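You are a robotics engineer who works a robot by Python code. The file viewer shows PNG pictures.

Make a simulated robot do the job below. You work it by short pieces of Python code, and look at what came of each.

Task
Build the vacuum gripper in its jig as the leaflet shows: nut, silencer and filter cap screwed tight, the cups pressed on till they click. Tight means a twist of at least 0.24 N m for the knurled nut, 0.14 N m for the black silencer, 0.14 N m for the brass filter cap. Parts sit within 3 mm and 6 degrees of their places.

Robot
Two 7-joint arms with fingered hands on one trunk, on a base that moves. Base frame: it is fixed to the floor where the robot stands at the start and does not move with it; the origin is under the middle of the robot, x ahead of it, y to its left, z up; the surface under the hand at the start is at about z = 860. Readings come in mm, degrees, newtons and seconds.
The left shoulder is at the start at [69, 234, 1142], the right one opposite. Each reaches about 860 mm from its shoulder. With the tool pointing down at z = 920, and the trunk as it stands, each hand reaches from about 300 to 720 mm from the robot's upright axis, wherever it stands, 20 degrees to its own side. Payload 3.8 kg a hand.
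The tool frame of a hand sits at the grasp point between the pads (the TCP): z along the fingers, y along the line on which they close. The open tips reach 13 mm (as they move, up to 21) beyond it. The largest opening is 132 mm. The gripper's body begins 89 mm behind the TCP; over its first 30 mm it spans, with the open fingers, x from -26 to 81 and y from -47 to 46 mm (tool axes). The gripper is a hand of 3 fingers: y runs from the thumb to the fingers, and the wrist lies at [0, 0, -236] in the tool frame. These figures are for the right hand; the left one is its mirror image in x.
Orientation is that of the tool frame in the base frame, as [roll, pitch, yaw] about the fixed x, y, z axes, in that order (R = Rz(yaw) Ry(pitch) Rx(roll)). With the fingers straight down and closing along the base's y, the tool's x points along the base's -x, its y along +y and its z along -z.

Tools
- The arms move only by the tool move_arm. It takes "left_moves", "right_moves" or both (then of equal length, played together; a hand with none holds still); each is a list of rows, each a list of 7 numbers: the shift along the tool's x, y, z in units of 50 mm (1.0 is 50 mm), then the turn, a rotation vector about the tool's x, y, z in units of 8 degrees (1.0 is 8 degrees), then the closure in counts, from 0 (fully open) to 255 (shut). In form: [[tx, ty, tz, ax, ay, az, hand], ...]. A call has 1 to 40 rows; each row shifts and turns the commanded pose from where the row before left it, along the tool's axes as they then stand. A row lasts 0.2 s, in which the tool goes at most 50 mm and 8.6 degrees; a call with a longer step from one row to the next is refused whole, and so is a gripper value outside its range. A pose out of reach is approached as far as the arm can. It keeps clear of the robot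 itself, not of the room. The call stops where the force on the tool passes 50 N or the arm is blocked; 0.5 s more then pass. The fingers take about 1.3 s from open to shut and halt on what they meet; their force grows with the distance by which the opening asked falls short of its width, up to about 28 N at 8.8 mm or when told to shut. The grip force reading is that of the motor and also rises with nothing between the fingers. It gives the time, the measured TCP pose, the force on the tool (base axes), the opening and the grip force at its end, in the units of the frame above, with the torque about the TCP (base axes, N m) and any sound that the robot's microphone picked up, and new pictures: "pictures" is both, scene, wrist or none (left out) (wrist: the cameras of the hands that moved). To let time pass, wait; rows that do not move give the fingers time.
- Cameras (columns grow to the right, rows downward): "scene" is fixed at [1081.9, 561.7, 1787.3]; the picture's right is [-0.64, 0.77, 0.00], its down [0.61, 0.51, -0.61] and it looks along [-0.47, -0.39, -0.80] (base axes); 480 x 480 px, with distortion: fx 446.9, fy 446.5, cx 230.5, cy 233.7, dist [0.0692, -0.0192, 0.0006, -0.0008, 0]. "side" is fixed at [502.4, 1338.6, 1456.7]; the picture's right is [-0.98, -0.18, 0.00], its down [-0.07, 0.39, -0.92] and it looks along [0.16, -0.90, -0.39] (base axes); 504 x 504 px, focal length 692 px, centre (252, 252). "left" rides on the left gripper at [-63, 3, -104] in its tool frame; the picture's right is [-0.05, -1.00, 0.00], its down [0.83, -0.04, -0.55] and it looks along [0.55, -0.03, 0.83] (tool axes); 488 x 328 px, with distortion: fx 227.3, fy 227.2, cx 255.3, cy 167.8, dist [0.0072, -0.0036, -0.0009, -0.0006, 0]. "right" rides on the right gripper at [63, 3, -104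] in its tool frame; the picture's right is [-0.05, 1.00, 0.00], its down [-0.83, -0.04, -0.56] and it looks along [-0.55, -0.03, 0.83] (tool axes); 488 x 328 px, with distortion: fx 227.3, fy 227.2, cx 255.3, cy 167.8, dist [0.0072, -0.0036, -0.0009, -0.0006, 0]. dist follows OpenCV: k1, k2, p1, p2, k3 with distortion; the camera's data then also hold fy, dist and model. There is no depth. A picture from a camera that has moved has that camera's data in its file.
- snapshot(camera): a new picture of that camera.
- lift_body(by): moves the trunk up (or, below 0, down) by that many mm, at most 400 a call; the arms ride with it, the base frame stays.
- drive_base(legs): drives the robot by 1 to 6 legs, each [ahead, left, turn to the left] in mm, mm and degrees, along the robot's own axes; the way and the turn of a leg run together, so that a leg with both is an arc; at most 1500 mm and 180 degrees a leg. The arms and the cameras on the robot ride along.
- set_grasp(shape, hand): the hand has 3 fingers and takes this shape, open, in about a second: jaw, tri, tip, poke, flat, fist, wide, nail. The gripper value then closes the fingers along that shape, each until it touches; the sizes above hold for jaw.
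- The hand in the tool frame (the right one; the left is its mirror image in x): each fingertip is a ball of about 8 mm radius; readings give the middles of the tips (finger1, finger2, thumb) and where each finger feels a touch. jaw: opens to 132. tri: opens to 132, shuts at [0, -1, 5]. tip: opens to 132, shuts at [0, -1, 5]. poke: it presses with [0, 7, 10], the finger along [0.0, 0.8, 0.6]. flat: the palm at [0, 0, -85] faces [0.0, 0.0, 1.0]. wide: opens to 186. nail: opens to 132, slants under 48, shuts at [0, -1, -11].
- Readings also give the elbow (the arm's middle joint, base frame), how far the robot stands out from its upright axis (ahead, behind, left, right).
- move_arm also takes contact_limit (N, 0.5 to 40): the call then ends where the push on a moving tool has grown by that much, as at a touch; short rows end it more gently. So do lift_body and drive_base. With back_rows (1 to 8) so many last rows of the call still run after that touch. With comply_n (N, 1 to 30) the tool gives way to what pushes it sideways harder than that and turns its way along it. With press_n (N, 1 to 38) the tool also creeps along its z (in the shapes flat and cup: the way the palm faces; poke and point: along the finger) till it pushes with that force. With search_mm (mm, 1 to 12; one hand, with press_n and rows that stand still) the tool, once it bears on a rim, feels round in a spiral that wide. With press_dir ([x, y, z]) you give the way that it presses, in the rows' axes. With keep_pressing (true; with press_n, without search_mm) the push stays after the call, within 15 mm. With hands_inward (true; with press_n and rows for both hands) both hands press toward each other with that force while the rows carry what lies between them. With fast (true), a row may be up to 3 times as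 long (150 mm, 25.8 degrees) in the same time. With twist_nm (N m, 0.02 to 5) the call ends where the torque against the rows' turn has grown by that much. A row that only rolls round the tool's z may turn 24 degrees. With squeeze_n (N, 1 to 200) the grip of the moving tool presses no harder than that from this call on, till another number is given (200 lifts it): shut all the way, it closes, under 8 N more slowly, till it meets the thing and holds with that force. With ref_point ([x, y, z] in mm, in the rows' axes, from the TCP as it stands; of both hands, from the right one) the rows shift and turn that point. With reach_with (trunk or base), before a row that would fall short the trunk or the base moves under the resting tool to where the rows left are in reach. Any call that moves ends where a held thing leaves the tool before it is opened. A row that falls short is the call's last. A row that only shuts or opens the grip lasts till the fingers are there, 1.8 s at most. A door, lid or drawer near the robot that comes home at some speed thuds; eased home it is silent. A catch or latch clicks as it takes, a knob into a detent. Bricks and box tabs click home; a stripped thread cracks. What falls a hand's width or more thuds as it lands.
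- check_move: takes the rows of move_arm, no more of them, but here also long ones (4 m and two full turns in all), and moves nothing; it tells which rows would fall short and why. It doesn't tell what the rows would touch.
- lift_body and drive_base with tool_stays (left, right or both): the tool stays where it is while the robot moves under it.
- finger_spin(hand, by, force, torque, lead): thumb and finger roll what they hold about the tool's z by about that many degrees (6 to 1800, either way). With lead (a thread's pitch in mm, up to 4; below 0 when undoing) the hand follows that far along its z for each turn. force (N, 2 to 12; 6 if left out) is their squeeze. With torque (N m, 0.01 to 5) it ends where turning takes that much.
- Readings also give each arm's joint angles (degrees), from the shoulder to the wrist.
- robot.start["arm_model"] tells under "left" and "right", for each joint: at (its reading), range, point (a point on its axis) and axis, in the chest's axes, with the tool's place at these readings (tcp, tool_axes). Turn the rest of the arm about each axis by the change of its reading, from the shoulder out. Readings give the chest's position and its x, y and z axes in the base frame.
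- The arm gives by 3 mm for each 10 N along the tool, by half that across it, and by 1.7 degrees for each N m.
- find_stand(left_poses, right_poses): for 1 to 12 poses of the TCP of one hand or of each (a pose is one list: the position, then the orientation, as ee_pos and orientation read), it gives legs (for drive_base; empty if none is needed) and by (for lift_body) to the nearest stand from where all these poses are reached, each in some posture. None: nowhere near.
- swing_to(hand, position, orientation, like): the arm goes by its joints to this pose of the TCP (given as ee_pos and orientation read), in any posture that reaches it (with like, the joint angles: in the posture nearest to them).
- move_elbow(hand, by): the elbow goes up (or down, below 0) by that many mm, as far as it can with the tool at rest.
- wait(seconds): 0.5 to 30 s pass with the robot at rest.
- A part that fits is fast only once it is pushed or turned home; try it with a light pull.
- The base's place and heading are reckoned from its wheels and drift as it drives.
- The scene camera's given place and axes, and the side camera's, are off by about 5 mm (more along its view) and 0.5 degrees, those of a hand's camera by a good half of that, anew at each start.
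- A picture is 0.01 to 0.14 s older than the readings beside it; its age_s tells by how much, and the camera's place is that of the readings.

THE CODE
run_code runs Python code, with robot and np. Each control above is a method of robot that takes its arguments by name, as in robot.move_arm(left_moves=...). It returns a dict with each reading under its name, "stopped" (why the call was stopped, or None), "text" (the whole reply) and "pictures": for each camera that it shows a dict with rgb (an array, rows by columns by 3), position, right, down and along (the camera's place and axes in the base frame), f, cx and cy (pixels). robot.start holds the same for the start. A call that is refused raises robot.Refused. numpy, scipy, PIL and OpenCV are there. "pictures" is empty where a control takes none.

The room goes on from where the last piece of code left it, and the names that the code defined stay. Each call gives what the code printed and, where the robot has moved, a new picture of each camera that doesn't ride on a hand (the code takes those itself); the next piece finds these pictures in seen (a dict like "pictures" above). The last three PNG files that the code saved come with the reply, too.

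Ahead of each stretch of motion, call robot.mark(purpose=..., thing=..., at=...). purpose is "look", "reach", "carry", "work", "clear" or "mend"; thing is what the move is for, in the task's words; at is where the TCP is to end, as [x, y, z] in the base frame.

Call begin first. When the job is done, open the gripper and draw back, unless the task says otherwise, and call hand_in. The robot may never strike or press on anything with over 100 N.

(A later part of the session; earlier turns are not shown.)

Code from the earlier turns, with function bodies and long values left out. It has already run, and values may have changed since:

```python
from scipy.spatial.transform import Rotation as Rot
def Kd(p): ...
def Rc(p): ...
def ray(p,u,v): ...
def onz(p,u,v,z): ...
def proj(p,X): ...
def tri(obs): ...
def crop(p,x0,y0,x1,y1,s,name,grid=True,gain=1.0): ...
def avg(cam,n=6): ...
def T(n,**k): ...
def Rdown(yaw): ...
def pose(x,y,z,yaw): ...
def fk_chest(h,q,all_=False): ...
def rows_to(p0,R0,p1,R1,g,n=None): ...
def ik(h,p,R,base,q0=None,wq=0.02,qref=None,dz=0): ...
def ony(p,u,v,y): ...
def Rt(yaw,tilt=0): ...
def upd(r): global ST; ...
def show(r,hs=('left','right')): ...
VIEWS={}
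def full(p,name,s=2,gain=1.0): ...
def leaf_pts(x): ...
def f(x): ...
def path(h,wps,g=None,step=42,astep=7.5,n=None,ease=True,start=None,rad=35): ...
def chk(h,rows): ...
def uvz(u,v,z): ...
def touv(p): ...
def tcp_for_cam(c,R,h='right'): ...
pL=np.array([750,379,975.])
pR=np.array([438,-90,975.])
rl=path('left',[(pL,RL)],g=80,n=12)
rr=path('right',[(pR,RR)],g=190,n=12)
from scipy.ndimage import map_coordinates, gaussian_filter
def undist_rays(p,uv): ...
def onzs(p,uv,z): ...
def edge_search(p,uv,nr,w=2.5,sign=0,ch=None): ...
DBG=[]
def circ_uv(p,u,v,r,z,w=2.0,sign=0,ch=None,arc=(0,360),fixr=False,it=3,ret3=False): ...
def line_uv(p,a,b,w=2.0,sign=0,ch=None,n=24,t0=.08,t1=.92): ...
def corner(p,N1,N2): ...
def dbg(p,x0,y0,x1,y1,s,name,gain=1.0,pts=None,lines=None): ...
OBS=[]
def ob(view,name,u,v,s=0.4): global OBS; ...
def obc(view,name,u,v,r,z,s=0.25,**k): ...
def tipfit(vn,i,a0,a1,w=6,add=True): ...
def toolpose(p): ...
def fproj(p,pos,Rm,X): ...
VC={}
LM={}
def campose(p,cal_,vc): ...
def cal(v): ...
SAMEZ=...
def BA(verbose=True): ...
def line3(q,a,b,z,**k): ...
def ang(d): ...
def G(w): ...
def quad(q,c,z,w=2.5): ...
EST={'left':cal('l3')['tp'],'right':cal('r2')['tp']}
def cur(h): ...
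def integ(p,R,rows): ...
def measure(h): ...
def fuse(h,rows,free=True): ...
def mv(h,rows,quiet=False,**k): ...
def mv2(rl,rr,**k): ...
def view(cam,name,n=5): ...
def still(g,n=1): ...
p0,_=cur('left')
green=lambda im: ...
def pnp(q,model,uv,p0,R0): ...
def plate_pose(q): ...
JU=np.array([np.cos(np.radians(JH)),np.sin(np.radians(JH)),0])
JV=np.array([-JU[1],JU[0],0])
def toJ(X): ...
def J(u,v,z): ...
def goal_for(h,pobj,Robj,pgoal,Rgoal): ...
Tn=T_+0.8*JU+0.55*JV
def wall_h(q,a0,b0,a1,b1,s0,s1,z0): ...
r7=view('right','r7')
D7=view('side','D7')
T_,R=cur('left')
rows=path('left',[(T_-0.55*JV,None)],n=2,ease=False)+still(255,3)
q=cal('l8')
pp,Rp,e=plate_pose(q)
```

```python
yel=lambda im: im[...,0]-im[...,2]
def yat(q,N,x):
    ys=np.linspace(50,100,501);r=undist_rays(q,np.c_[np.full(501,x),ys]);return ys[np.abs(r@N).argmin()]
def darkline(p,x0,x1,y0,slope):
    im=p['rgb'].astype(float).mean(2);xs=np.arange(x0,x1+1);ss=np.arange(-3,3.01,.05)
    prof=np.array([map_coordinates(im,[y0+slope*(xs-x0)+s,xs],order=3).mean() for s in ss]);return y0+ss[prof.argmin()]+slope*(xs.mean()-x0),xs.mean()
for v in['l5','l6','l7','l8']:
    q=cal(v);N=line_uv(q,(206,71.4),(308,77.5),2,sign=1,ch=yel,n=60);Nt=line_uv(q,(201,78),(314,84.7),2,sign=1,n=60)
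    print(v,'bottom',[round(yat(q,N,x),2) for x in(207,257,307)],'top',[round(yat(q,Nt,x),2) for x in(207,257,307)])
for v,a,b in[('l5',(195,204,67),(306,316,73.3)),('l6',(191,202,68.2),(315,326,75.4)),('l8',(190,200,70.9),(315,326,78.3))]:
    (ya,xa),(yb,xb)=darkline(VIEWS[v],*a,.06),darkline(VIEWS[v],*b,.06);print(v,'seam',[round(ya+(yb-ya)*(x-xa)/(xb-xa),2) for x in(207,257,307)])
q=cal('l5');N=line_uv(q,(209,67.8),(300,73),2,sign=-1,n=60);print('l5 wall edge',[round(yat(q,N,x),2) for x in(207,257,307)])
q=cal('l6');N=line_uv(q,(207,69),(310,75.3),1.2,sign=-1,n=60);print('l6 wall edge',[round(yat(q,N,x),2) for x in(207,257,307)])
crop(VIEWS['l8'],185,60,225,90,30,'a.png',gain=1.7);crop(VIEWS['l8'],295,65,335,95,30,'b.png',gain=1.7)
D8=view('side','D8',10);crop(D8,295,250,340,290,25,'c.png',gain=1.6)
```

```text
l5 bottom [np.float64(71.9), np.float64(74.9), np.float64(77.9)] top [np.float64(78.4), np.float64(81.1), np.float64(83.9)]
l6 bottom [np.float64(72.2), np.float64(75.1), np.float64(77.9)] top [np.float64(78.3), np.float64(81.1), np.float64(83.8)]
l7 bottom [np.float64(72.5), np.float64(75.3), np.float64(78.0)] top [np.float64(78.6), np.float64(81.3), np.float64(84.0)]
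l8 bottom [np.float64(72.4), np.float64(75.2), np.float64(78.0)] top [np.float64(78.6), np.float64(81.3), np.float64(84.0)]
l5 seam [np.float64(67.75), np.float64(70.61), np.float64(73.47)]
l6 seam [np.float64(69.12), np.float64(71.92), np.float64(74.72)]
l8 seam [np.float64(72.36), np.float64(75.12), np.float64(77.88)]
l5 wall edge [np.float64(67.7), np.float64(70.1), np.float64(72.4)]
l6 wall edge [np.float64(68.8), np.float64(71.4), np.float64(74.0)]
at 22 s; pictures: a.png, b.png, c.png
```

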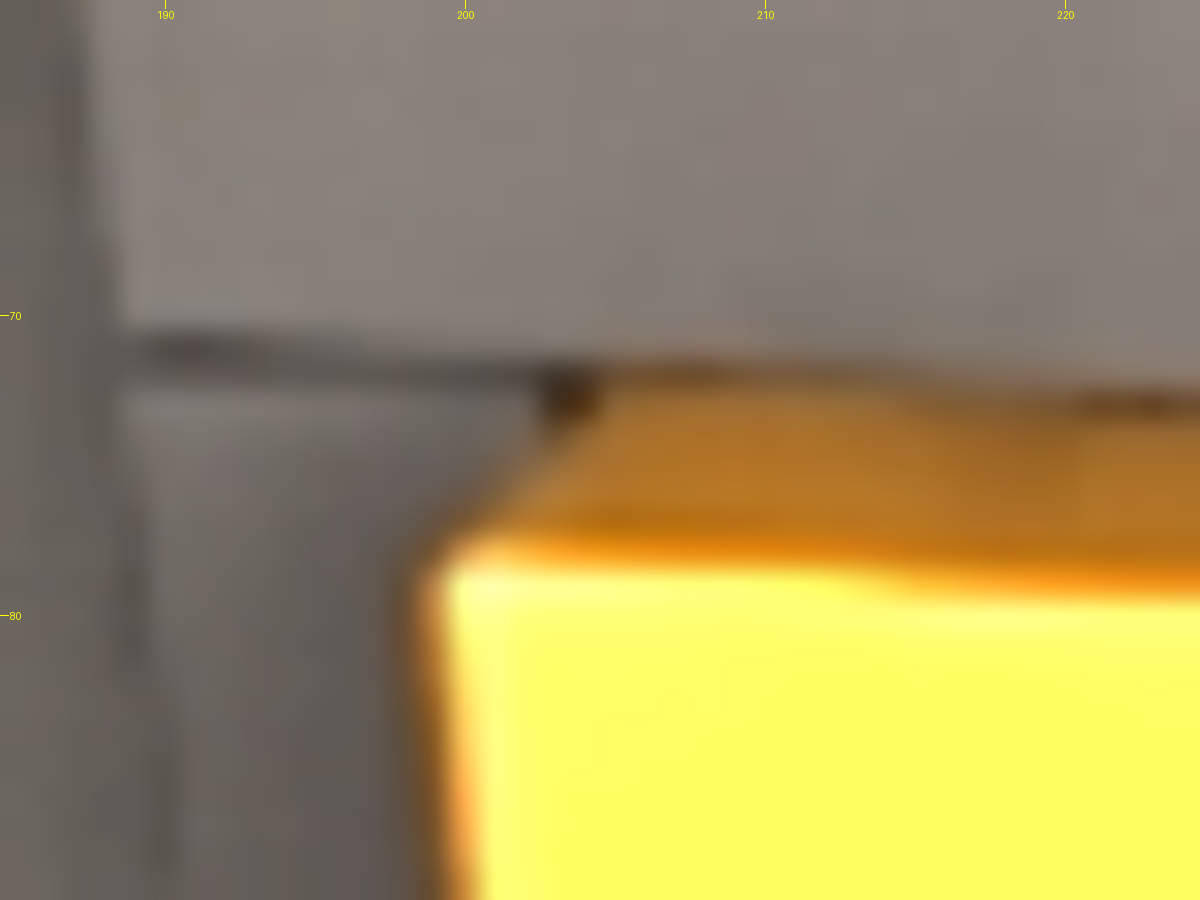

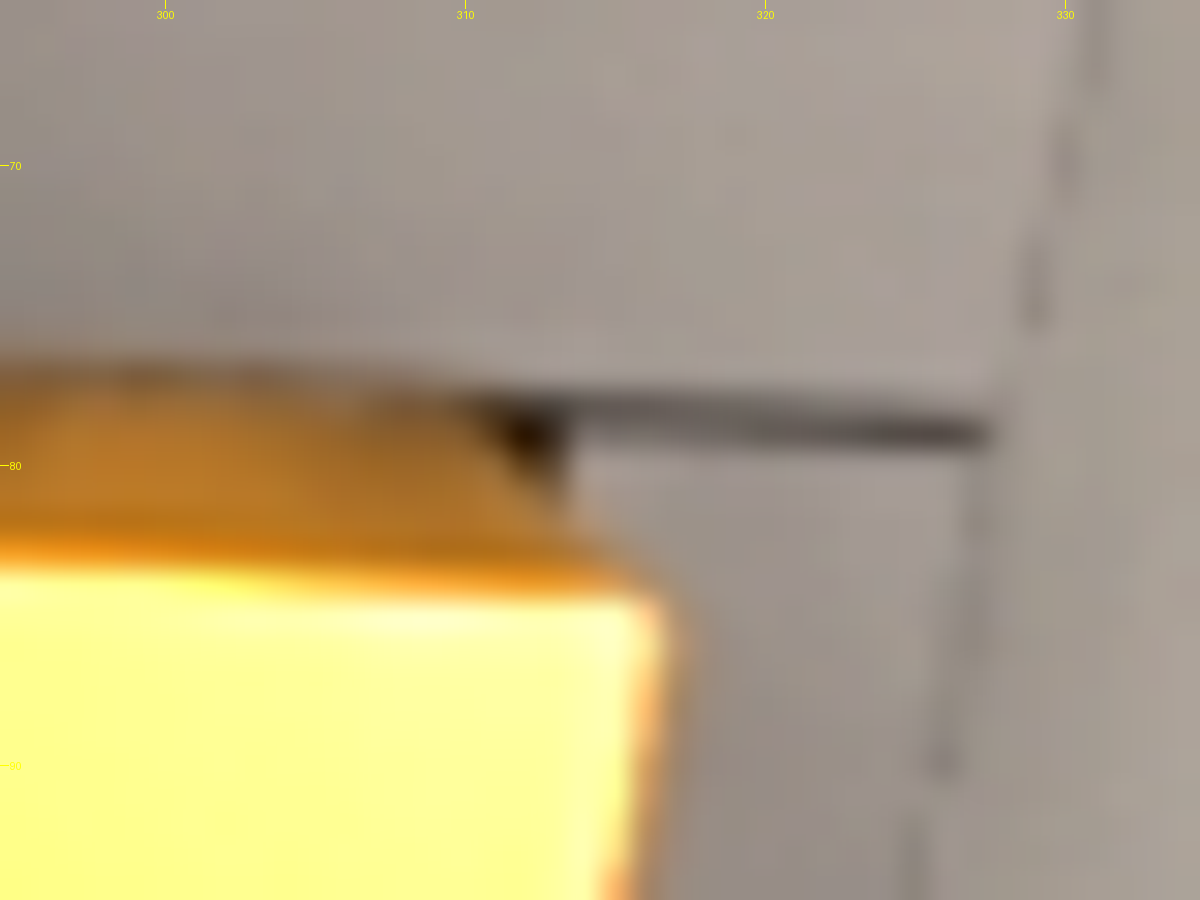

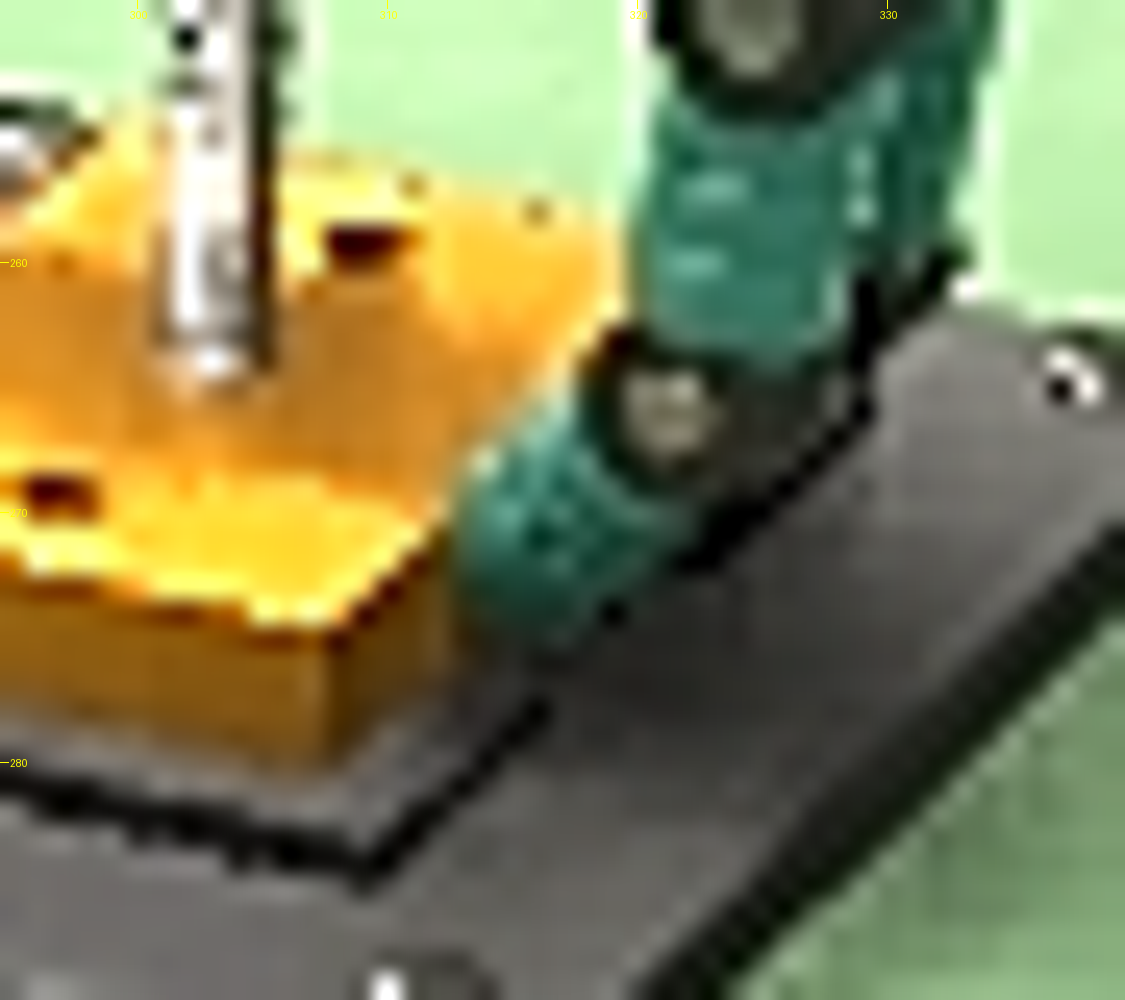

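```python
robot.mark(purpose='clear',thing='yellow plate',at=[619.5,92,960])
r=mv('left',still(G(68),1))
l9=view('left','l9');q=cal('l9');DBG.clear();dbg(q,160,30,350,280,5,'a.png',1.5)
D9=view('side','D9',6);crop(D9,265,245,340,295,14,'b.png',gain=1.4)
```

```text
stopped: None | clock 22.9
left pos [619.3, 92.0, 888.1] ori [179.5, 0.1, -109.1] F [0.0, -0.4, -0.7] M [-0.02, 0.0, 0.01] w 69.1 g 0.0
   tips [[-12.3, 42.8, 5.4], [11.8, 43.3, 4.8], [-0.4, -42.9, 3.6]] q [105.5, 54.9, -80.1, 117.3, -87.5, 81.9, 92.9]
   extra {'left_mean force': [1.03, 0.89, 0.89], 'right_mean force': [-0.27, -0.06, 0.14], "left joints allow a turn about the tool's z of": [260.0, -80.0]}
   est [619.25  92.1  888.71] [ 179.45    0.08 -109.11] innov [-0.67 -0.32 -1.15] [-0.14 -0.1  -0.02] 0.4
at 23 s; pictures: scene, side, a.png, b.png
```

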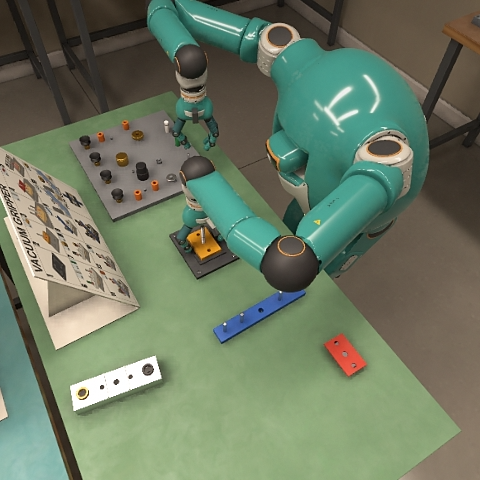

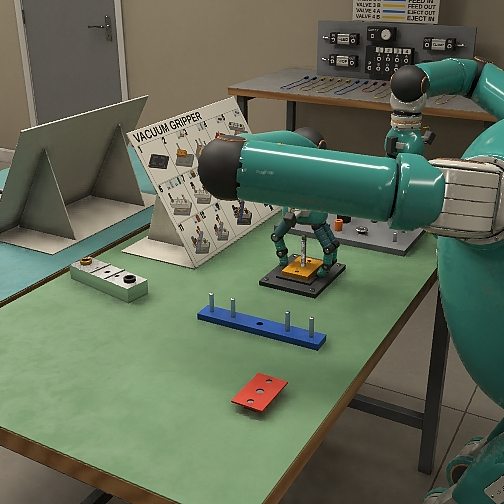

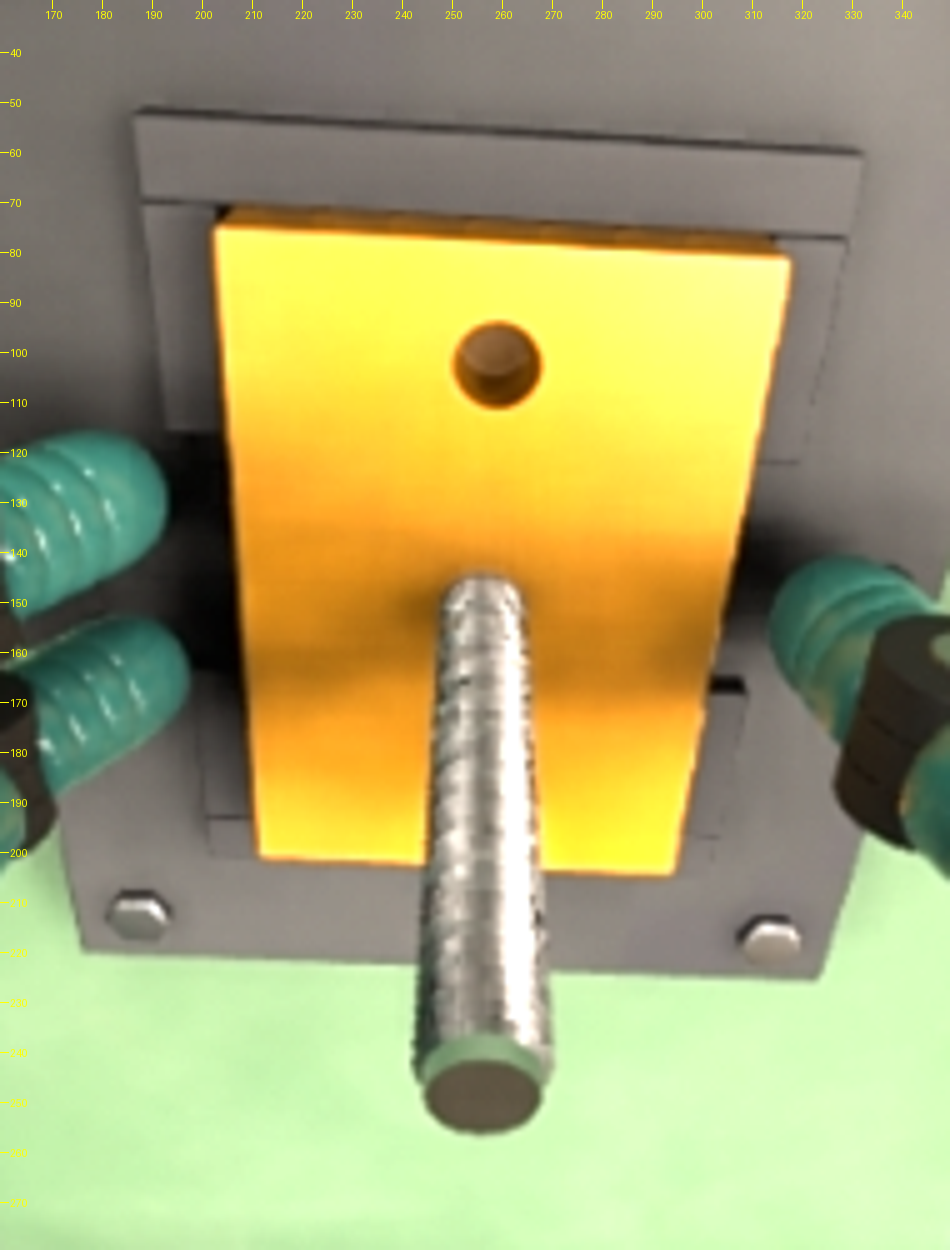

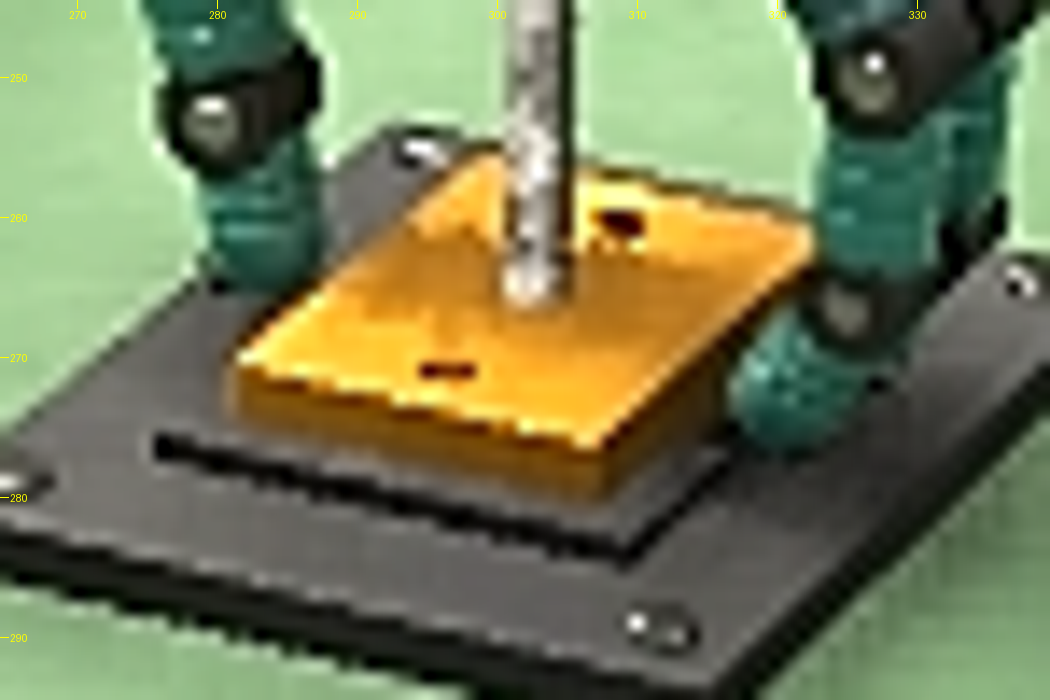

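```python
q=cal('l9');DBG.clear()
cs=quad(q,[(202.3,74.6),(317.8,81),(294.4,204.2),(211,200.8)],883)
for n,c in zip(['PA','PB','PC','PD'],cs): ob('l9',n,*c,.25)
obc('l9','PhL',259,102.4,4.3,883);obc('l9','Pst',256,248.6,3.8,950)
Nl=line_uv(q,(137,5),(158,112),ch=green);Nr=line_uv(q,(393,5),(350,148),ch=green);Nf=line_uv(q,(176,219.5),(240,221.6),ch=green);Nf2=line_uv(q,(272,223),(323,225),ch=green)
ob('l9','jA',*corner(q,Nl,Nf),.3);ob('l9','jD',*corner(q,Nr,Nf2),.3)
r9=view('right','r9');q=cal('r9')
pp,Rp,e=pnp(cal('l9'),[[40.1,27.9,0],[40.1,-27.9,0],[-40.1,-27.9,0],[-40.1,27.9,0],[28.05,0,0],[0,0,67.3]],[o[2:4] for o in OBS if o[0]=='l9'][:6],J(0,0,883),Rot.from_euler('z',71,degrees=True));print(toJ(pp),Rp.as_euler('xyz',degrees=True),e)
for n,X in[('PhL',pp+Rp.apply([28.05,0,0])),('PhR',pp+Rp.apply([-28.05,0,0]))]: obc('r9',n,*proj(q,X)[0],4.3,883,s=.3)
RD=Rdown(276)
def tcp_at(obj,R,off): return np.array(obj,float)-R.apply(off)
pR=tcp_at(LM['d2'],RD,[6,-0.5,0]);pR[2]=915
pL=np.array([LM['g2'][0],LM['g2'][1],915]);p0,_=cur('left')
rl=path('left',[(p0+[0,0,92],None),([pL[0],pL[1]-20,965],Rdown(250.9)),(pL,None)],g=G(66),rad=25)
rr=path('right',[(pR+[0,0,20],RD),(pR,None)],g=G(20),n=len(rl))
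print(len(rl),robot.check_move(left_moves=rl,right_moves=rr)['text'])
```

```text
l9 PhL [259.   102.74] d [-0.    0.34] r 4.27 e 0.01
l9 Pst [256.08 249.18] d [0.08 0.58] r 3.48 e 0.09
numpy/_core/fromnumeric.py:3860: RuntimeWarning: Mean of empty slice.
  return _methods._mean(a, axis=axis, dtype=dtype,
numpy/_core/_methods.py:144: RuntimeWarning: invalid value encountered in scalar divide
  ret = ret.dtype.type(ret / rcount)
Traceback (most recent call last):
  File "code37", line 6, in <module>
    Nl=line_uv(q,(137,5),(158,112),ch=green);Nr=line_uv(q,(393,5),(350,148),ch=green);Nf=line_uv(q,(176,219.5),(240,221.6),ch=green);Nf2=line_uv(q,(272,223),(323,225),ch=green)
  File "code19", line 43, in line_uv
    r=undist_rays(p,e); N=np.linalg.svd(r)[2][2]
  File "code19", line 5, in undist_rays
    K,d=Kd(p); x=cv2.undistortPoints(np.array(uv,float).reshape(-1,1,2),K,d).reshape(-1,2)
                 ~~~~~~~~~~~~~~~~~~~^^^^^^^^^^^^^^^^^^^^^^^^^^^^^^^^^^^^^^^^
cv2.error: OpenCV(4.12.0) /io/opencv/modules/calib3d/src/undistort.dispatch.cpp:347: error: (-215:Assertion failed) CV_IS_MAT(_src) && CV_IS_MAT(_dst) && (_src->rows == 1 || _src->cols == 1) && (_dst->rows == 1 || _dst->cols == 1) && _src->cols + _src->rows - 1 == _dst->rows + _dst->cols - 1 && (CV_MAT_TYPE(_src->type) == CV_32FC2 || CV_MAT_TYPE(_src->type) == CV_64FC2) && (CV_MAT_TYPE(_dst->type) == CV_32FC2 || CV_MAT_TYPE(_dst->type) == CV_64FC2) in function 'cvUndistortPointsInternal'
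at 23 s; pictures: none, as the robot has not moved
```

```python
q=cal('l9')
Nl=line_uv(q,(137,5),(158,112),w=4,ch=green);Nf=line_uv(q,(176,219.5),(240,221.6),ch=green);Nf2=line_uv(q,(272,223),(323,225),ch=green);Nr=line_uv(q,(331,200),(323.3,224),ch=green)
ob('l9','jA',*corner(q,Nl,Nf),.3);ob('l9','jD',*corner(q,Nr,Nf2),.3);print([o for o in OBS if o[0]=='l9'][-2:])
r9=view('right','r9');q=cal('r9')
pp,Rp,e=pnp(cal('l9'),[[40.1,27.9,0],[40.1,-27.9,0],[-40.1,-27.9,0],[-40.1,27.9,0],[28.05,0,0],[0,0,67.3]],[o[2:4] for o in OBS if o[0]=='l9'][:6],J(0,0,883),Rot.from_euler('z',71,degrees=True));print(toJ(pp),Rp.as_euler('xyz',degrees=True),e)
for n,X in[('PhL',pp+Rp.apply([28.05,0,0])),('PhR',pp+Rp.apply([-28.05,0,0]))]: obc('r9',n,*proj(q,X)[0],4.3,883,s=.3)
RD=Rdown(276)
def tcp_at(obj,R,off): return np.array(obj,float)-R.apply(off)
pR=tcp_at(LM['d2'],RD,[6,-0.5,0]);pR[2]=915
pL=np.array([LM['g2'][0],LM['g2'][1],915]);p0,_=cur('left')
rl=path('left',[(p0+[0,0,92],None),([pL[0],pL[1]-20,965],Rdown(250.9)),(pL,None)],g=G(66),rad=25)
rr=path('right',[(pR+[0,0,20],RD),(pR,None)],g=G(20),n=len(rl))
print(len(rl),robot.check_move(left_moves=rl,right_moves=rr)['text'])
```

```text
[('l9', 'jA', 175.8716976559943, 220.1872050626886, 0.3), ('l9', 'jD', 323.3389850030795, 225.73114875806425, 0.3)]
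[  0.55   0.99 884.59] [-0.05  0.16 70.88] 0.11263986983556983
r9 PhL [267.57 282.73] d [0.39 0.2 ] r 3.93 e 0.09
r9 PhR [250.74 263.91] d [0.37 0.21] r 3.79 e 0.02
14 every row is in reach
left fingertips at the last pose, as now bent (base frame): [[599.0, 536.0, 909.0], [591.0, 513.0, 909.0], [676.0, 496.0, 910.0]]
right fingertips at the last pose, as now bent (base frame): [[417.0, -98.0, 910.0], [415.0, -74.0, 910.0], [466.0, -81.0, 911.0]]
at 23 s; pictures: scene, side
```

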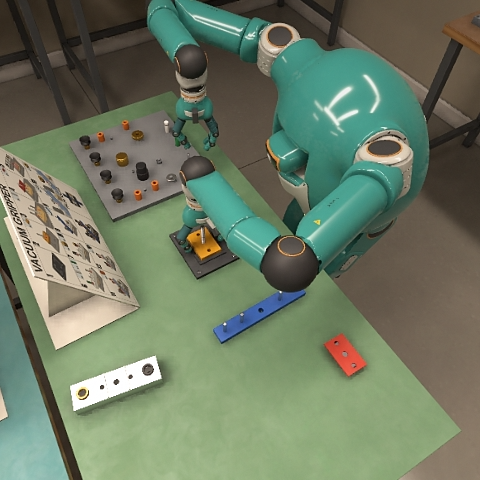

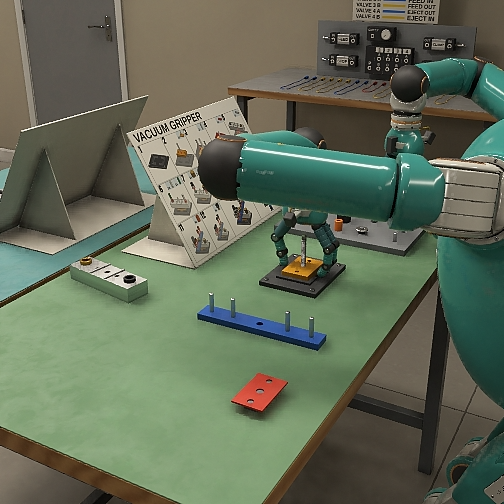

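```python
robot.mark(purpose='reach',thing='dowel (right hand); the left hand clears toward the red gasket',at=pR.tolist())
mv2(rl,rr)
l10=view('left','l10');r10=view('right','r10');full(l10,'a.png',3);full(r10,'b.png',3,1.2)
```

```text
stopped: None | clock 26.3
left pos [633.7, 508.9, 915.1] ori [179.9, -0.1, -108.9] F [-0.3, -0.4, -1.0] M [-0.02, 0.0, 0.02] w 65.9 g 0.0
   tips [[-11.3, 41.4, 6.2], [12.5, 40.8, 4.9], [0.4, -42.0, 4.7]] q [95.4, 139.3, -92.4, 136.7, -79.1, 69.6, 23.8]
right pos [438.2, -82.1, 914.6] ori [-180.0, -0.1, -84.3] F [0.4, 0.2, 0.8] M [0.02, 0.01, 0.0] w 21.6 g 0.0
   tips [[12.0, 19.2, 4.1], [-11.8, 19.4, 5.0], [0.7, -19.8, 3.6]] q [92.1, 66.8, -61.0, 138.7, 93.6, -92.5, -119.8]
   extra {"left joints allow a turn about the tool's z of": [190.0, -150.0], "right joints allow a turn about the tool's z of": [290.0, -50.0]}
left est [633.65 509.01 915.45] [ 179.92   -0.1  -108.95] innov [-2.29 -1.37  0.45] [-0.07  0.1   0.15] 1.0
right est [439.   -82.57 914.78] [180.    -0.04 -84.12] innov [-1.77  0.61 -0.56] [-0.1  -0.01 -0.29] 0.4
at 26 s; pictures: scene, side, a.png, b.png
```

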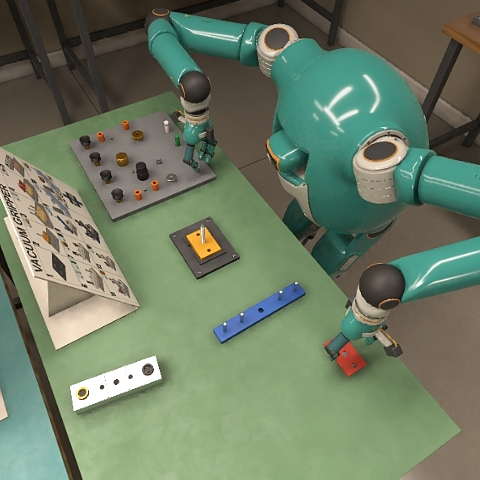

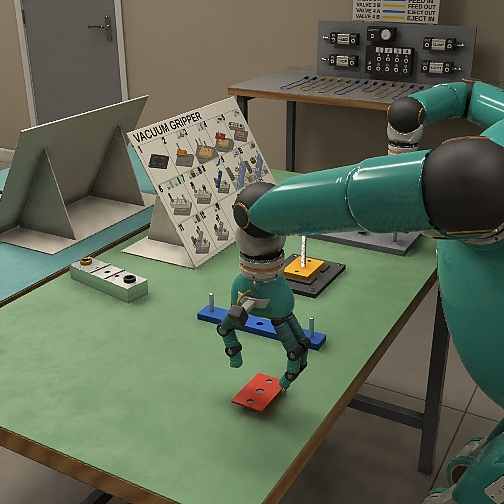

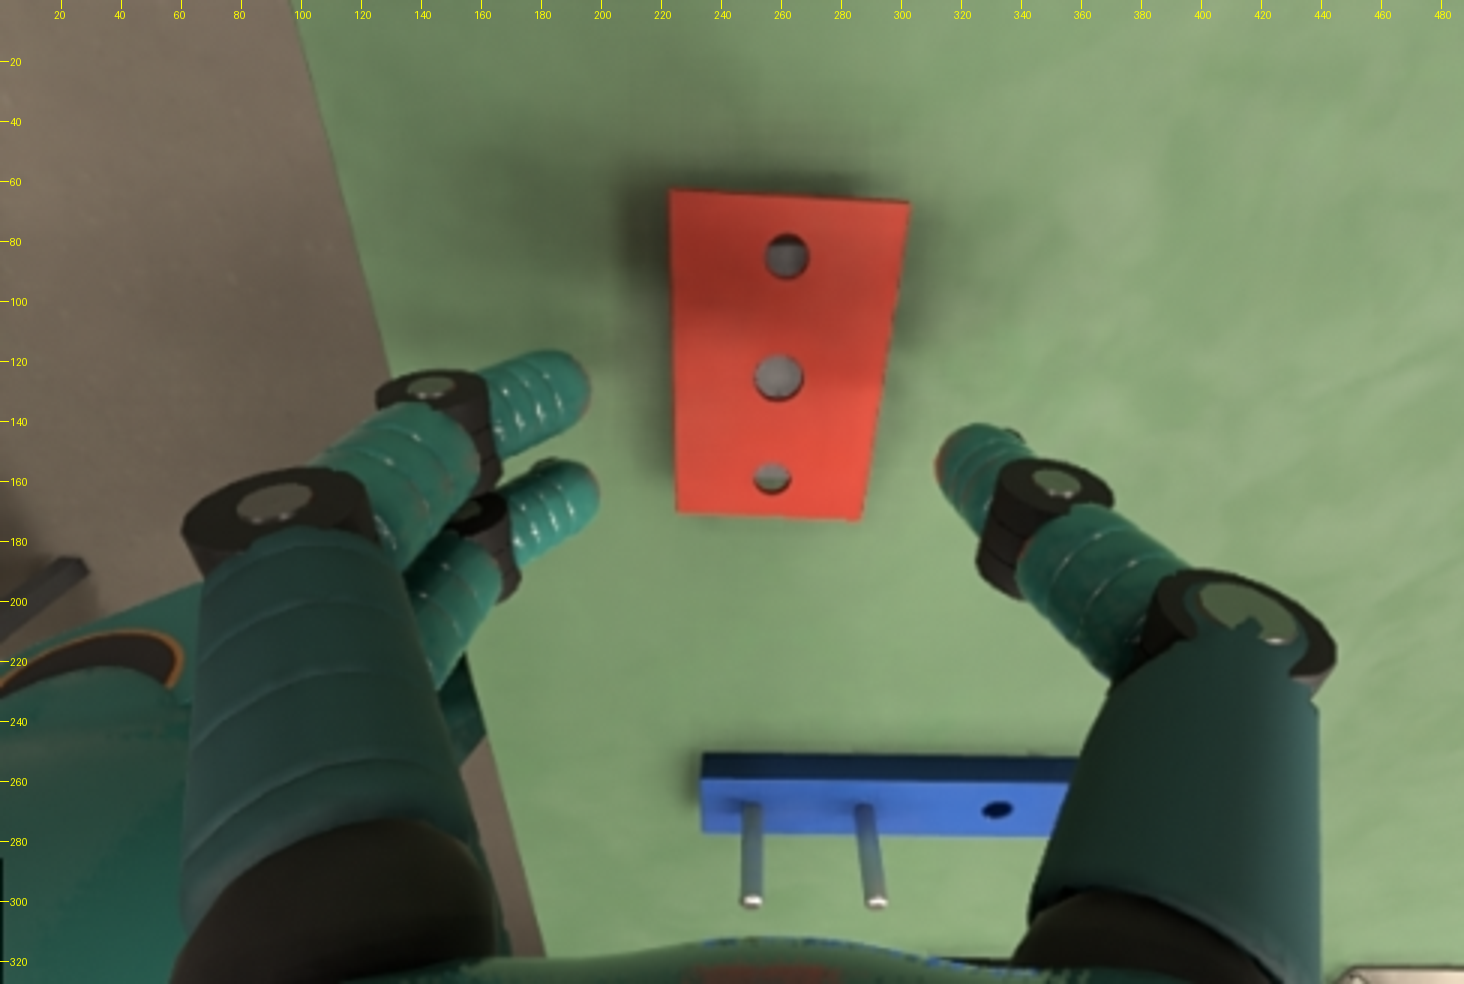

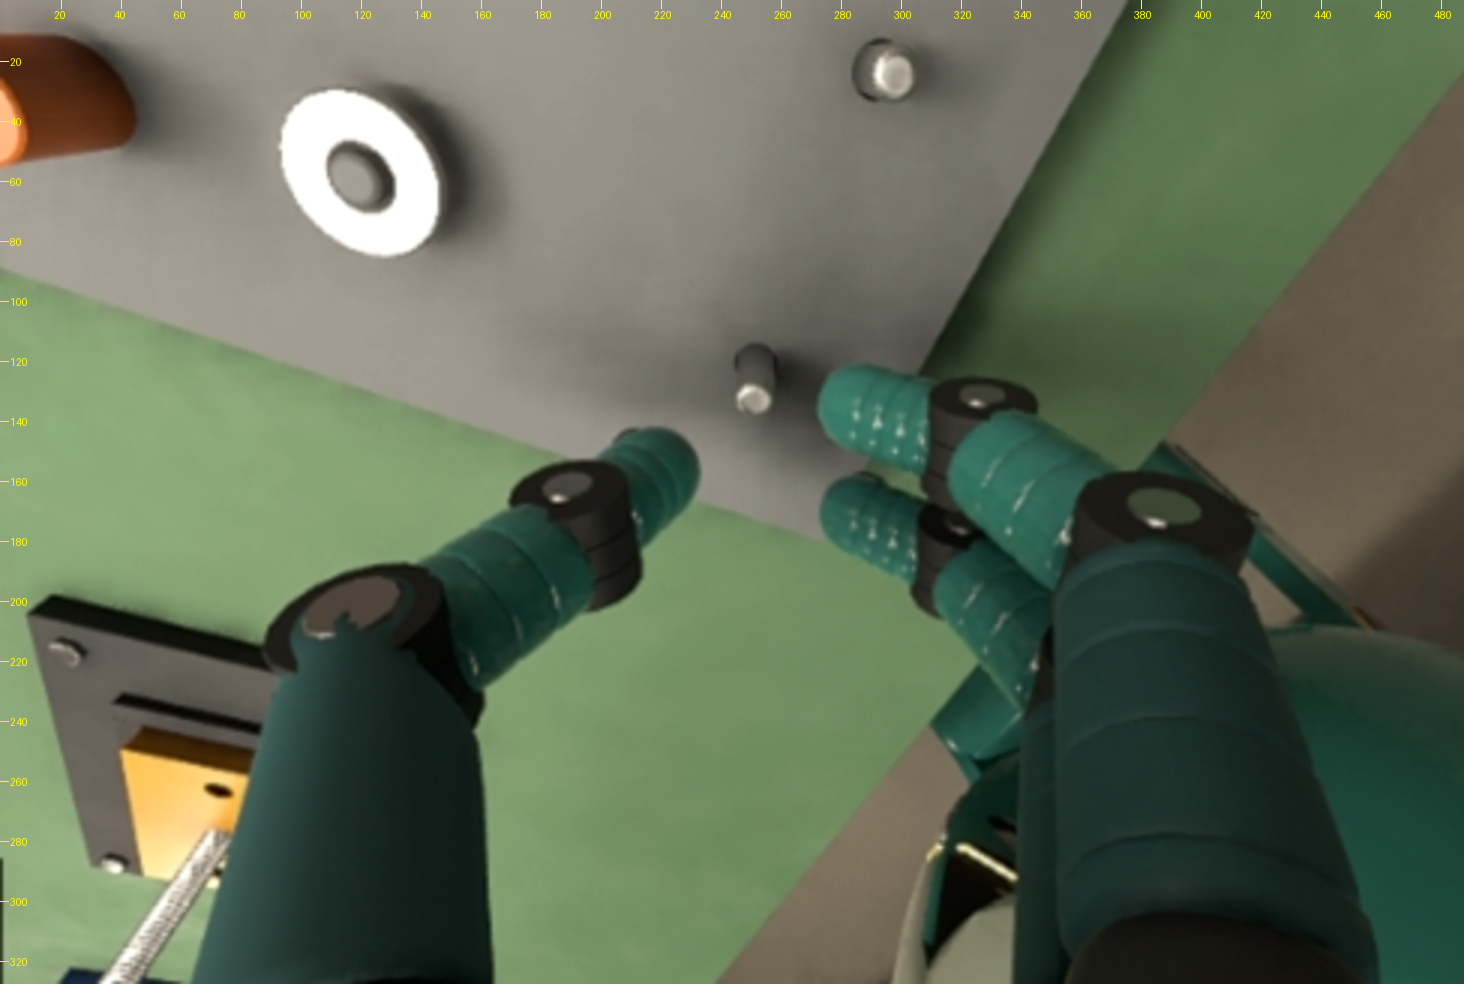

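```python
def fuse(h,rows,free=True):
    m,Rm=measure(h)
    p,R=integ(*EST[h],rows);dp=m-p;dr=(Rm*R.inv()).as_rotvec()
    L=sum(np.linalg.norm(w[:3])*50+np.linalg.norm(w[3:6])*16 for w in rows)
    k=(0.35 if L<3 else 0.55 if L<40 else 0.9) if free and np.linalg.norm(dp)<2.2 and np.degrees(np.linalg.norm(dr))<0.6 else 1.0
    EST[h]=(p+k*dp,Rot.from_rotvec(k*dr)*R); return dp,np.degrees(dr),k
r10['_tp']=toolpose(r10);EST['right']=r10['_tp']
DBG.clear()
obc('r10','d2',250.3,132.7,3,894.7,s=.4,w=1.3);obc('r10','d1',297.3,24.3,3,894.7,s=.4,w=1.3);obc('r10','washer',119.5,57.5,13.3,886.3);obc('r10','PhR',72.3,263,4.3,884,s=.3)
ob('r10','jD',8.7,204.3);ob('r10','jC',30.5,288);ob('r10','PC',40,249.7)
for n,uv,r_ in[('g3',(262,84.6),4.7),('g2',(259.2,125.3),5.5),('g1',(257,159),4.7)]: obc('l10',n,*uv,r_,874)
obc('l10','bh',332,269.3,5.5,872);obc('l10','p1',250,300.3,2.7,906.5,s=.5,w=1.2);obc('l10','p2',291.7,300.5,2.7,906.5,s=.5,w=1.2)
tipfit('r10',0,120,270);tipfit('r10',1,120,250);tipfit('r10',2,-90,40)
SAMEZ.append(['PA','PB','PC','PD','PhL','PhR'])
OBS=[o for o in OBS if not(o[0]=='l1' and o[1]=='g1')]
BA(False)
for n in ['d1','d2','washer','PhL','PhR','PC','jD','g1','g2','g3']: print(n,LM[n],toJ(LM[n]))
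print(VC['r10'],VC['l10'])
dbg(cal('r10'),230,0,320,160,9,'a.png',1.5)
```

```text
r10 d2 [250.5  133.02] d [0.2  0.32] r 3.25 e 0.11
r10 d1 [297.93  23.53] d [ 0.63 -0.77] r 3.17 e 0.20
r10 washer [120.02  58.86] d [0.52 1.36] r 13.25 e 0.08
r10 PhR [ 72.39 263.13] d [0.09 0.13] r 3.85 e 0.11
l10 g3 [261.89  85.36] d [-0.11  0.76] r 4.67 e 0.01
l10 g2 [259.16 126.11] d [-0.04  0.81] r 5.72 e 0.11
l10 g1 [256.92 159.47] d [-0.08  0.47] r 4.66 e 0.01
l10 bh [332.   269.53] d [-0.    0.23] r 5.23 e 0.02
l10 p1 [250.55 299.56] d [ 0.55 -0.74] r 2.46 e 0.09
l10 p2 [292.04 300.01] d [ 0.34 -0.49] r 2.37 e 0.14
r10 0 [285.97 135.19] pred [288.09 134.86] r 7.34 e 0.11
r10 1 [285.69 170.56] pred [286.81 171.38] r 7.62 e 0.10
r10 2 [217.8  156.93] pred [217.33 157.76] r 8.35 e 0.02
cost 117.3 dof 253
left [-2.19  1.32 -6.61  0.43 -0.21  0.05] +- [0.36 0.4  0.43 0.1  0.1  0.08]
right [ 1.46  1.29 -1.32 -0.    0.04 -0.33] +- [0.34 0.32 0.46 0.08 0.08 0.08]
d1 [ 420.92 -145.03  895.09] [-110.37 -288.44  895.09]
d2 [440.45 -88.68 895.06] [-110.2  -228.8   895.06]
washer [ 512.08 -124.13  886.83] [ -30.94 -239.07  886.83]
PhL [628.99 119.16 885.05] [  0.63  29.   885.05]
PhR [610.8   66.1  885.04] [  0.66 -27.09 885.04]
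PC [632.97  45.97 885.06] [ 28.17 -38.93 885.06]
jD [651.     2.78 870.66] [ 59.24 -73.92 870.66]
g1 [627.35 483.15 875.49] [-119.12  372.73  875.49]
g2 [636.48 509.4  875.42] [-119.02  400.52  875.42]
g3 [645.62 535.89 875.43] [-118.97  428.55  875.43]
[ 0.71  0.18  0.24  0.01 -0.03 -0.02] [-0.24  0.55  0.   -0.01  0.01 -0.02]
at 26 s; pictures: a.png
```

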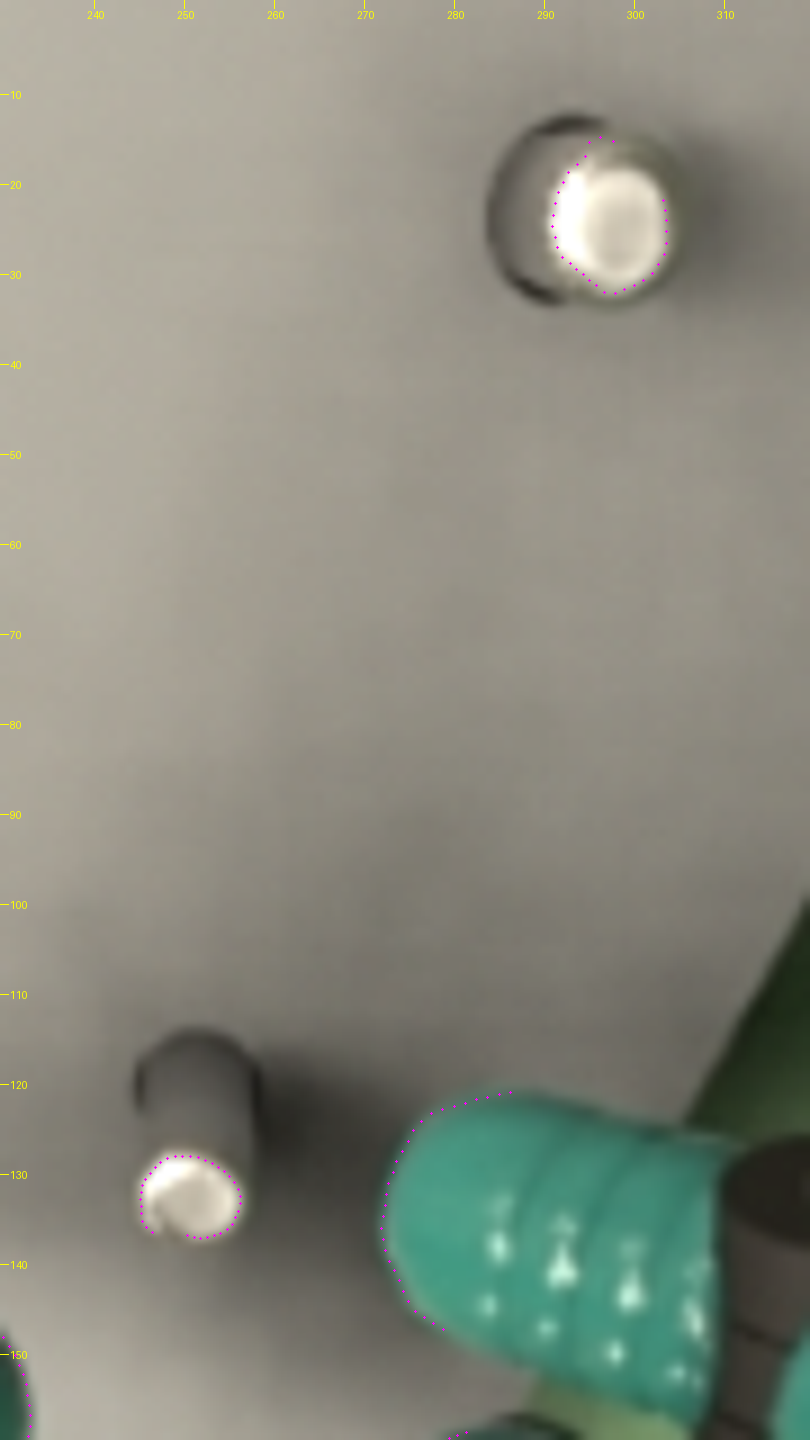

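```python
ob('r10','d2',251.3,133.3,.3);ob('r10','d1',298.5,24.5,.3);BA(False)
q=cal('r10');EST['right']=q['tp']
hc=circ_uv(q,251.5,120.3,4.5,876,w=1.2,arc=(170,400),sign=1)[0];o,rr_=ray(q,*hc);t=((LM['d2']-o)[:2]@rr_[:2])/(rr_[:2]@rr_[:2]);print('tray top',o+t*rr_,LM['d2'])
pR=tcp_at(LM['d2'],RD,[6,-0.6,0]);pR[2]=894.0
robot.mark(purpose='reach',thing='dowel',at=pR.tolist())
mv('right',path('right',[(pR,RD)],g=G(16),step=12))
r11=view('right','r11');crop(r11,200,90,320,200,9,'a.png',gain=1.4)
q=cal('r11');T_,R=q['tp'];print(R.inv().apply(LM['d2']-T_),proj(q,LM['d2']))
```

```text
cost 114.9 dof 253
left [-2.22  1.32 -6.63  0.43 -0.2   0.05] +- [0.36 0.4  0.43 0.1  0.1  0.08]
right [ 1.5   1.3  -1.31  0.01  0.04 -0.34] +- [0.34 0.32 0.46 0.08 0.08 0.08]
tray top [440.38 -88.7  876.26] [440.24 -88.71 895.41]
stopped: None | clock 27.4
right pos [439.7, -83.1, 895.0] ori [-180.0, -0.1, -83.9] F [0.4, 1.7, 0.3] M [-0.03, -0.01, -0.01] w 17.7 g 0.0
   tips [[11.2, 15.2, 4.4], [-12.1, 15.6, 5.0], [-0.4, -16.3, 2.6]] q [89.6, 66.1, -62.8, 138.6, 89.6, -91.4, -120.5]
   extra {"right joints allow a turn about the tool's z of": [290.0, -50.0]}
   est [439.39 -82.81 894.71] [179.99  -0.05 -83.93] innov [ 0.67 -0.01  1.29] [-0.1   0.02  0.12] 0.55
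[ 5.96 -0.22 -0.69] [[252.   150.62]]
at 27 s; pictures: scene, side, a.png
```

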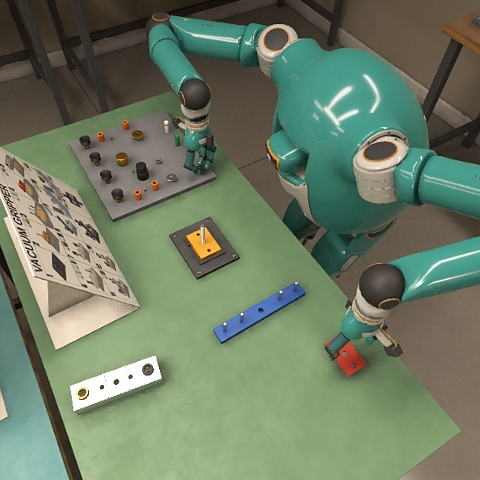

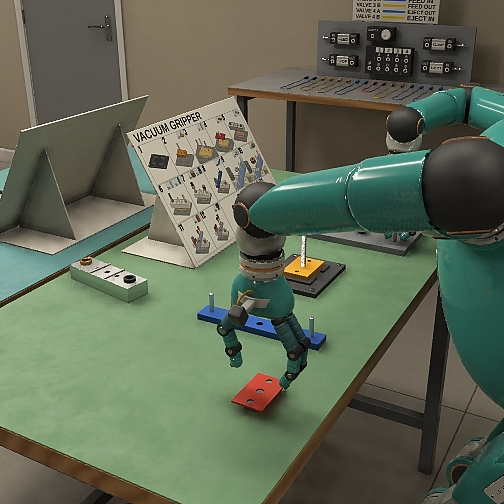

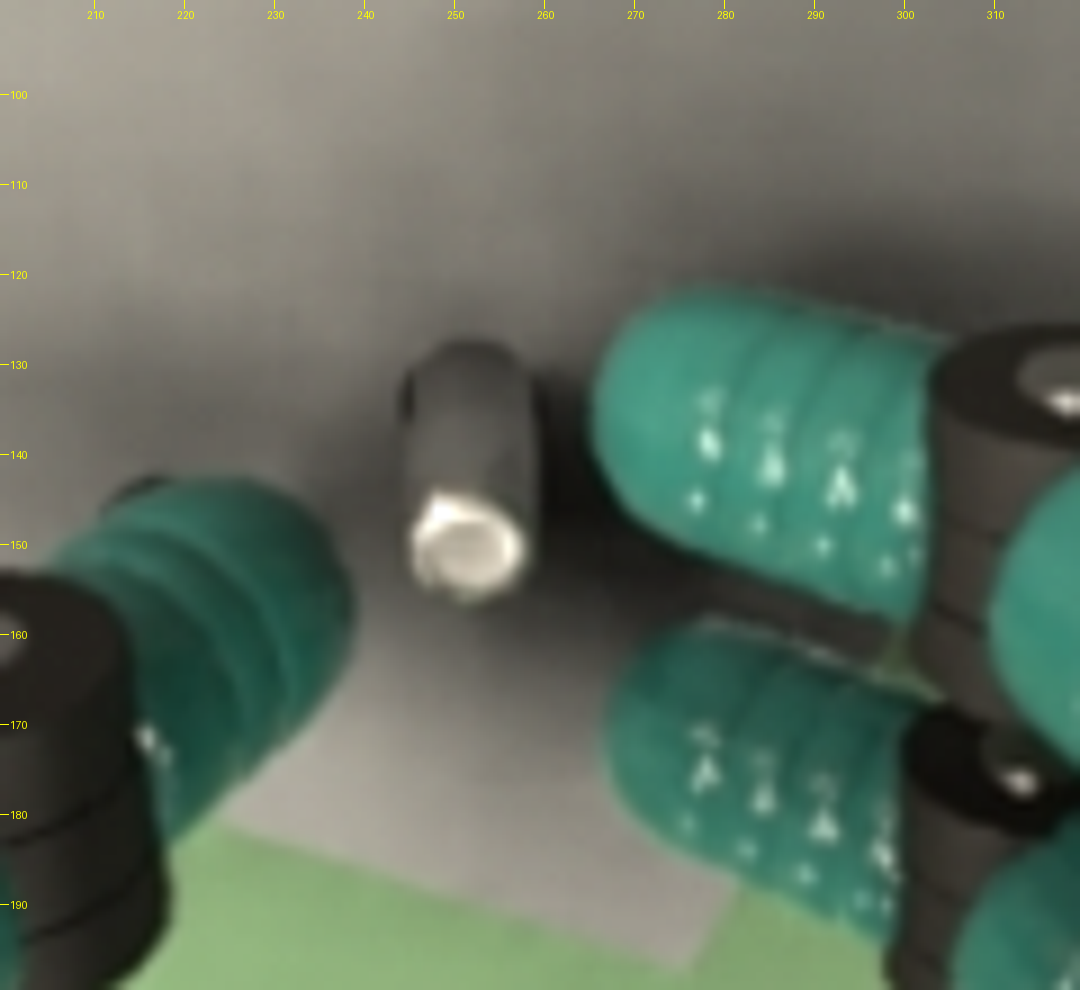

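```python
T_,R=cur('right')
robot.mark(purpose='carry',thing='dowel',at=tcp_at(LM['PhR'],RD,[6,-.6,0])[:2].tolist()+[902])
rows=path('right',[(T_+[0,0,-2],None)],n=1)+still(255,1)
r=mv('right',rows,squeeze_n=10)
r12=view('right','r12');crop(r12,200,90,320,200,9,'a.png',gain=1.4)
```

```text
stopped: None | clock 28.8
right pos [441.1, -84.2, 892.9] ori [-180.0, -0.1, -83.9] F [-0.2, -0.5, 0.5] M [-0.01, 0.01, 0.03] w 1.1 g 9.6
   tips [[12.3, 9.1, 4.8], [-12.1, 3.5, 4.1], [-0.1, -7.6, 3.3]] q [89.4, 66.1, -63.0, 138.5, 89.2, -91.3, -120.8]
   extra {'right_touch': [[7.3, 5.0, 4.4], None, [3.3, -1.5, 4.4]], "right joints allow a turn about the tool's z of": [290.0, -50.0]}
   est [439.52 -83.28 892.57] [179.98  -0.07 -83.9 ] innov [ 0.39 -1.36 -0.42] [-0.05  0.    0.09] 0.35
at 29 s; pictures: scene, side, a.png
```

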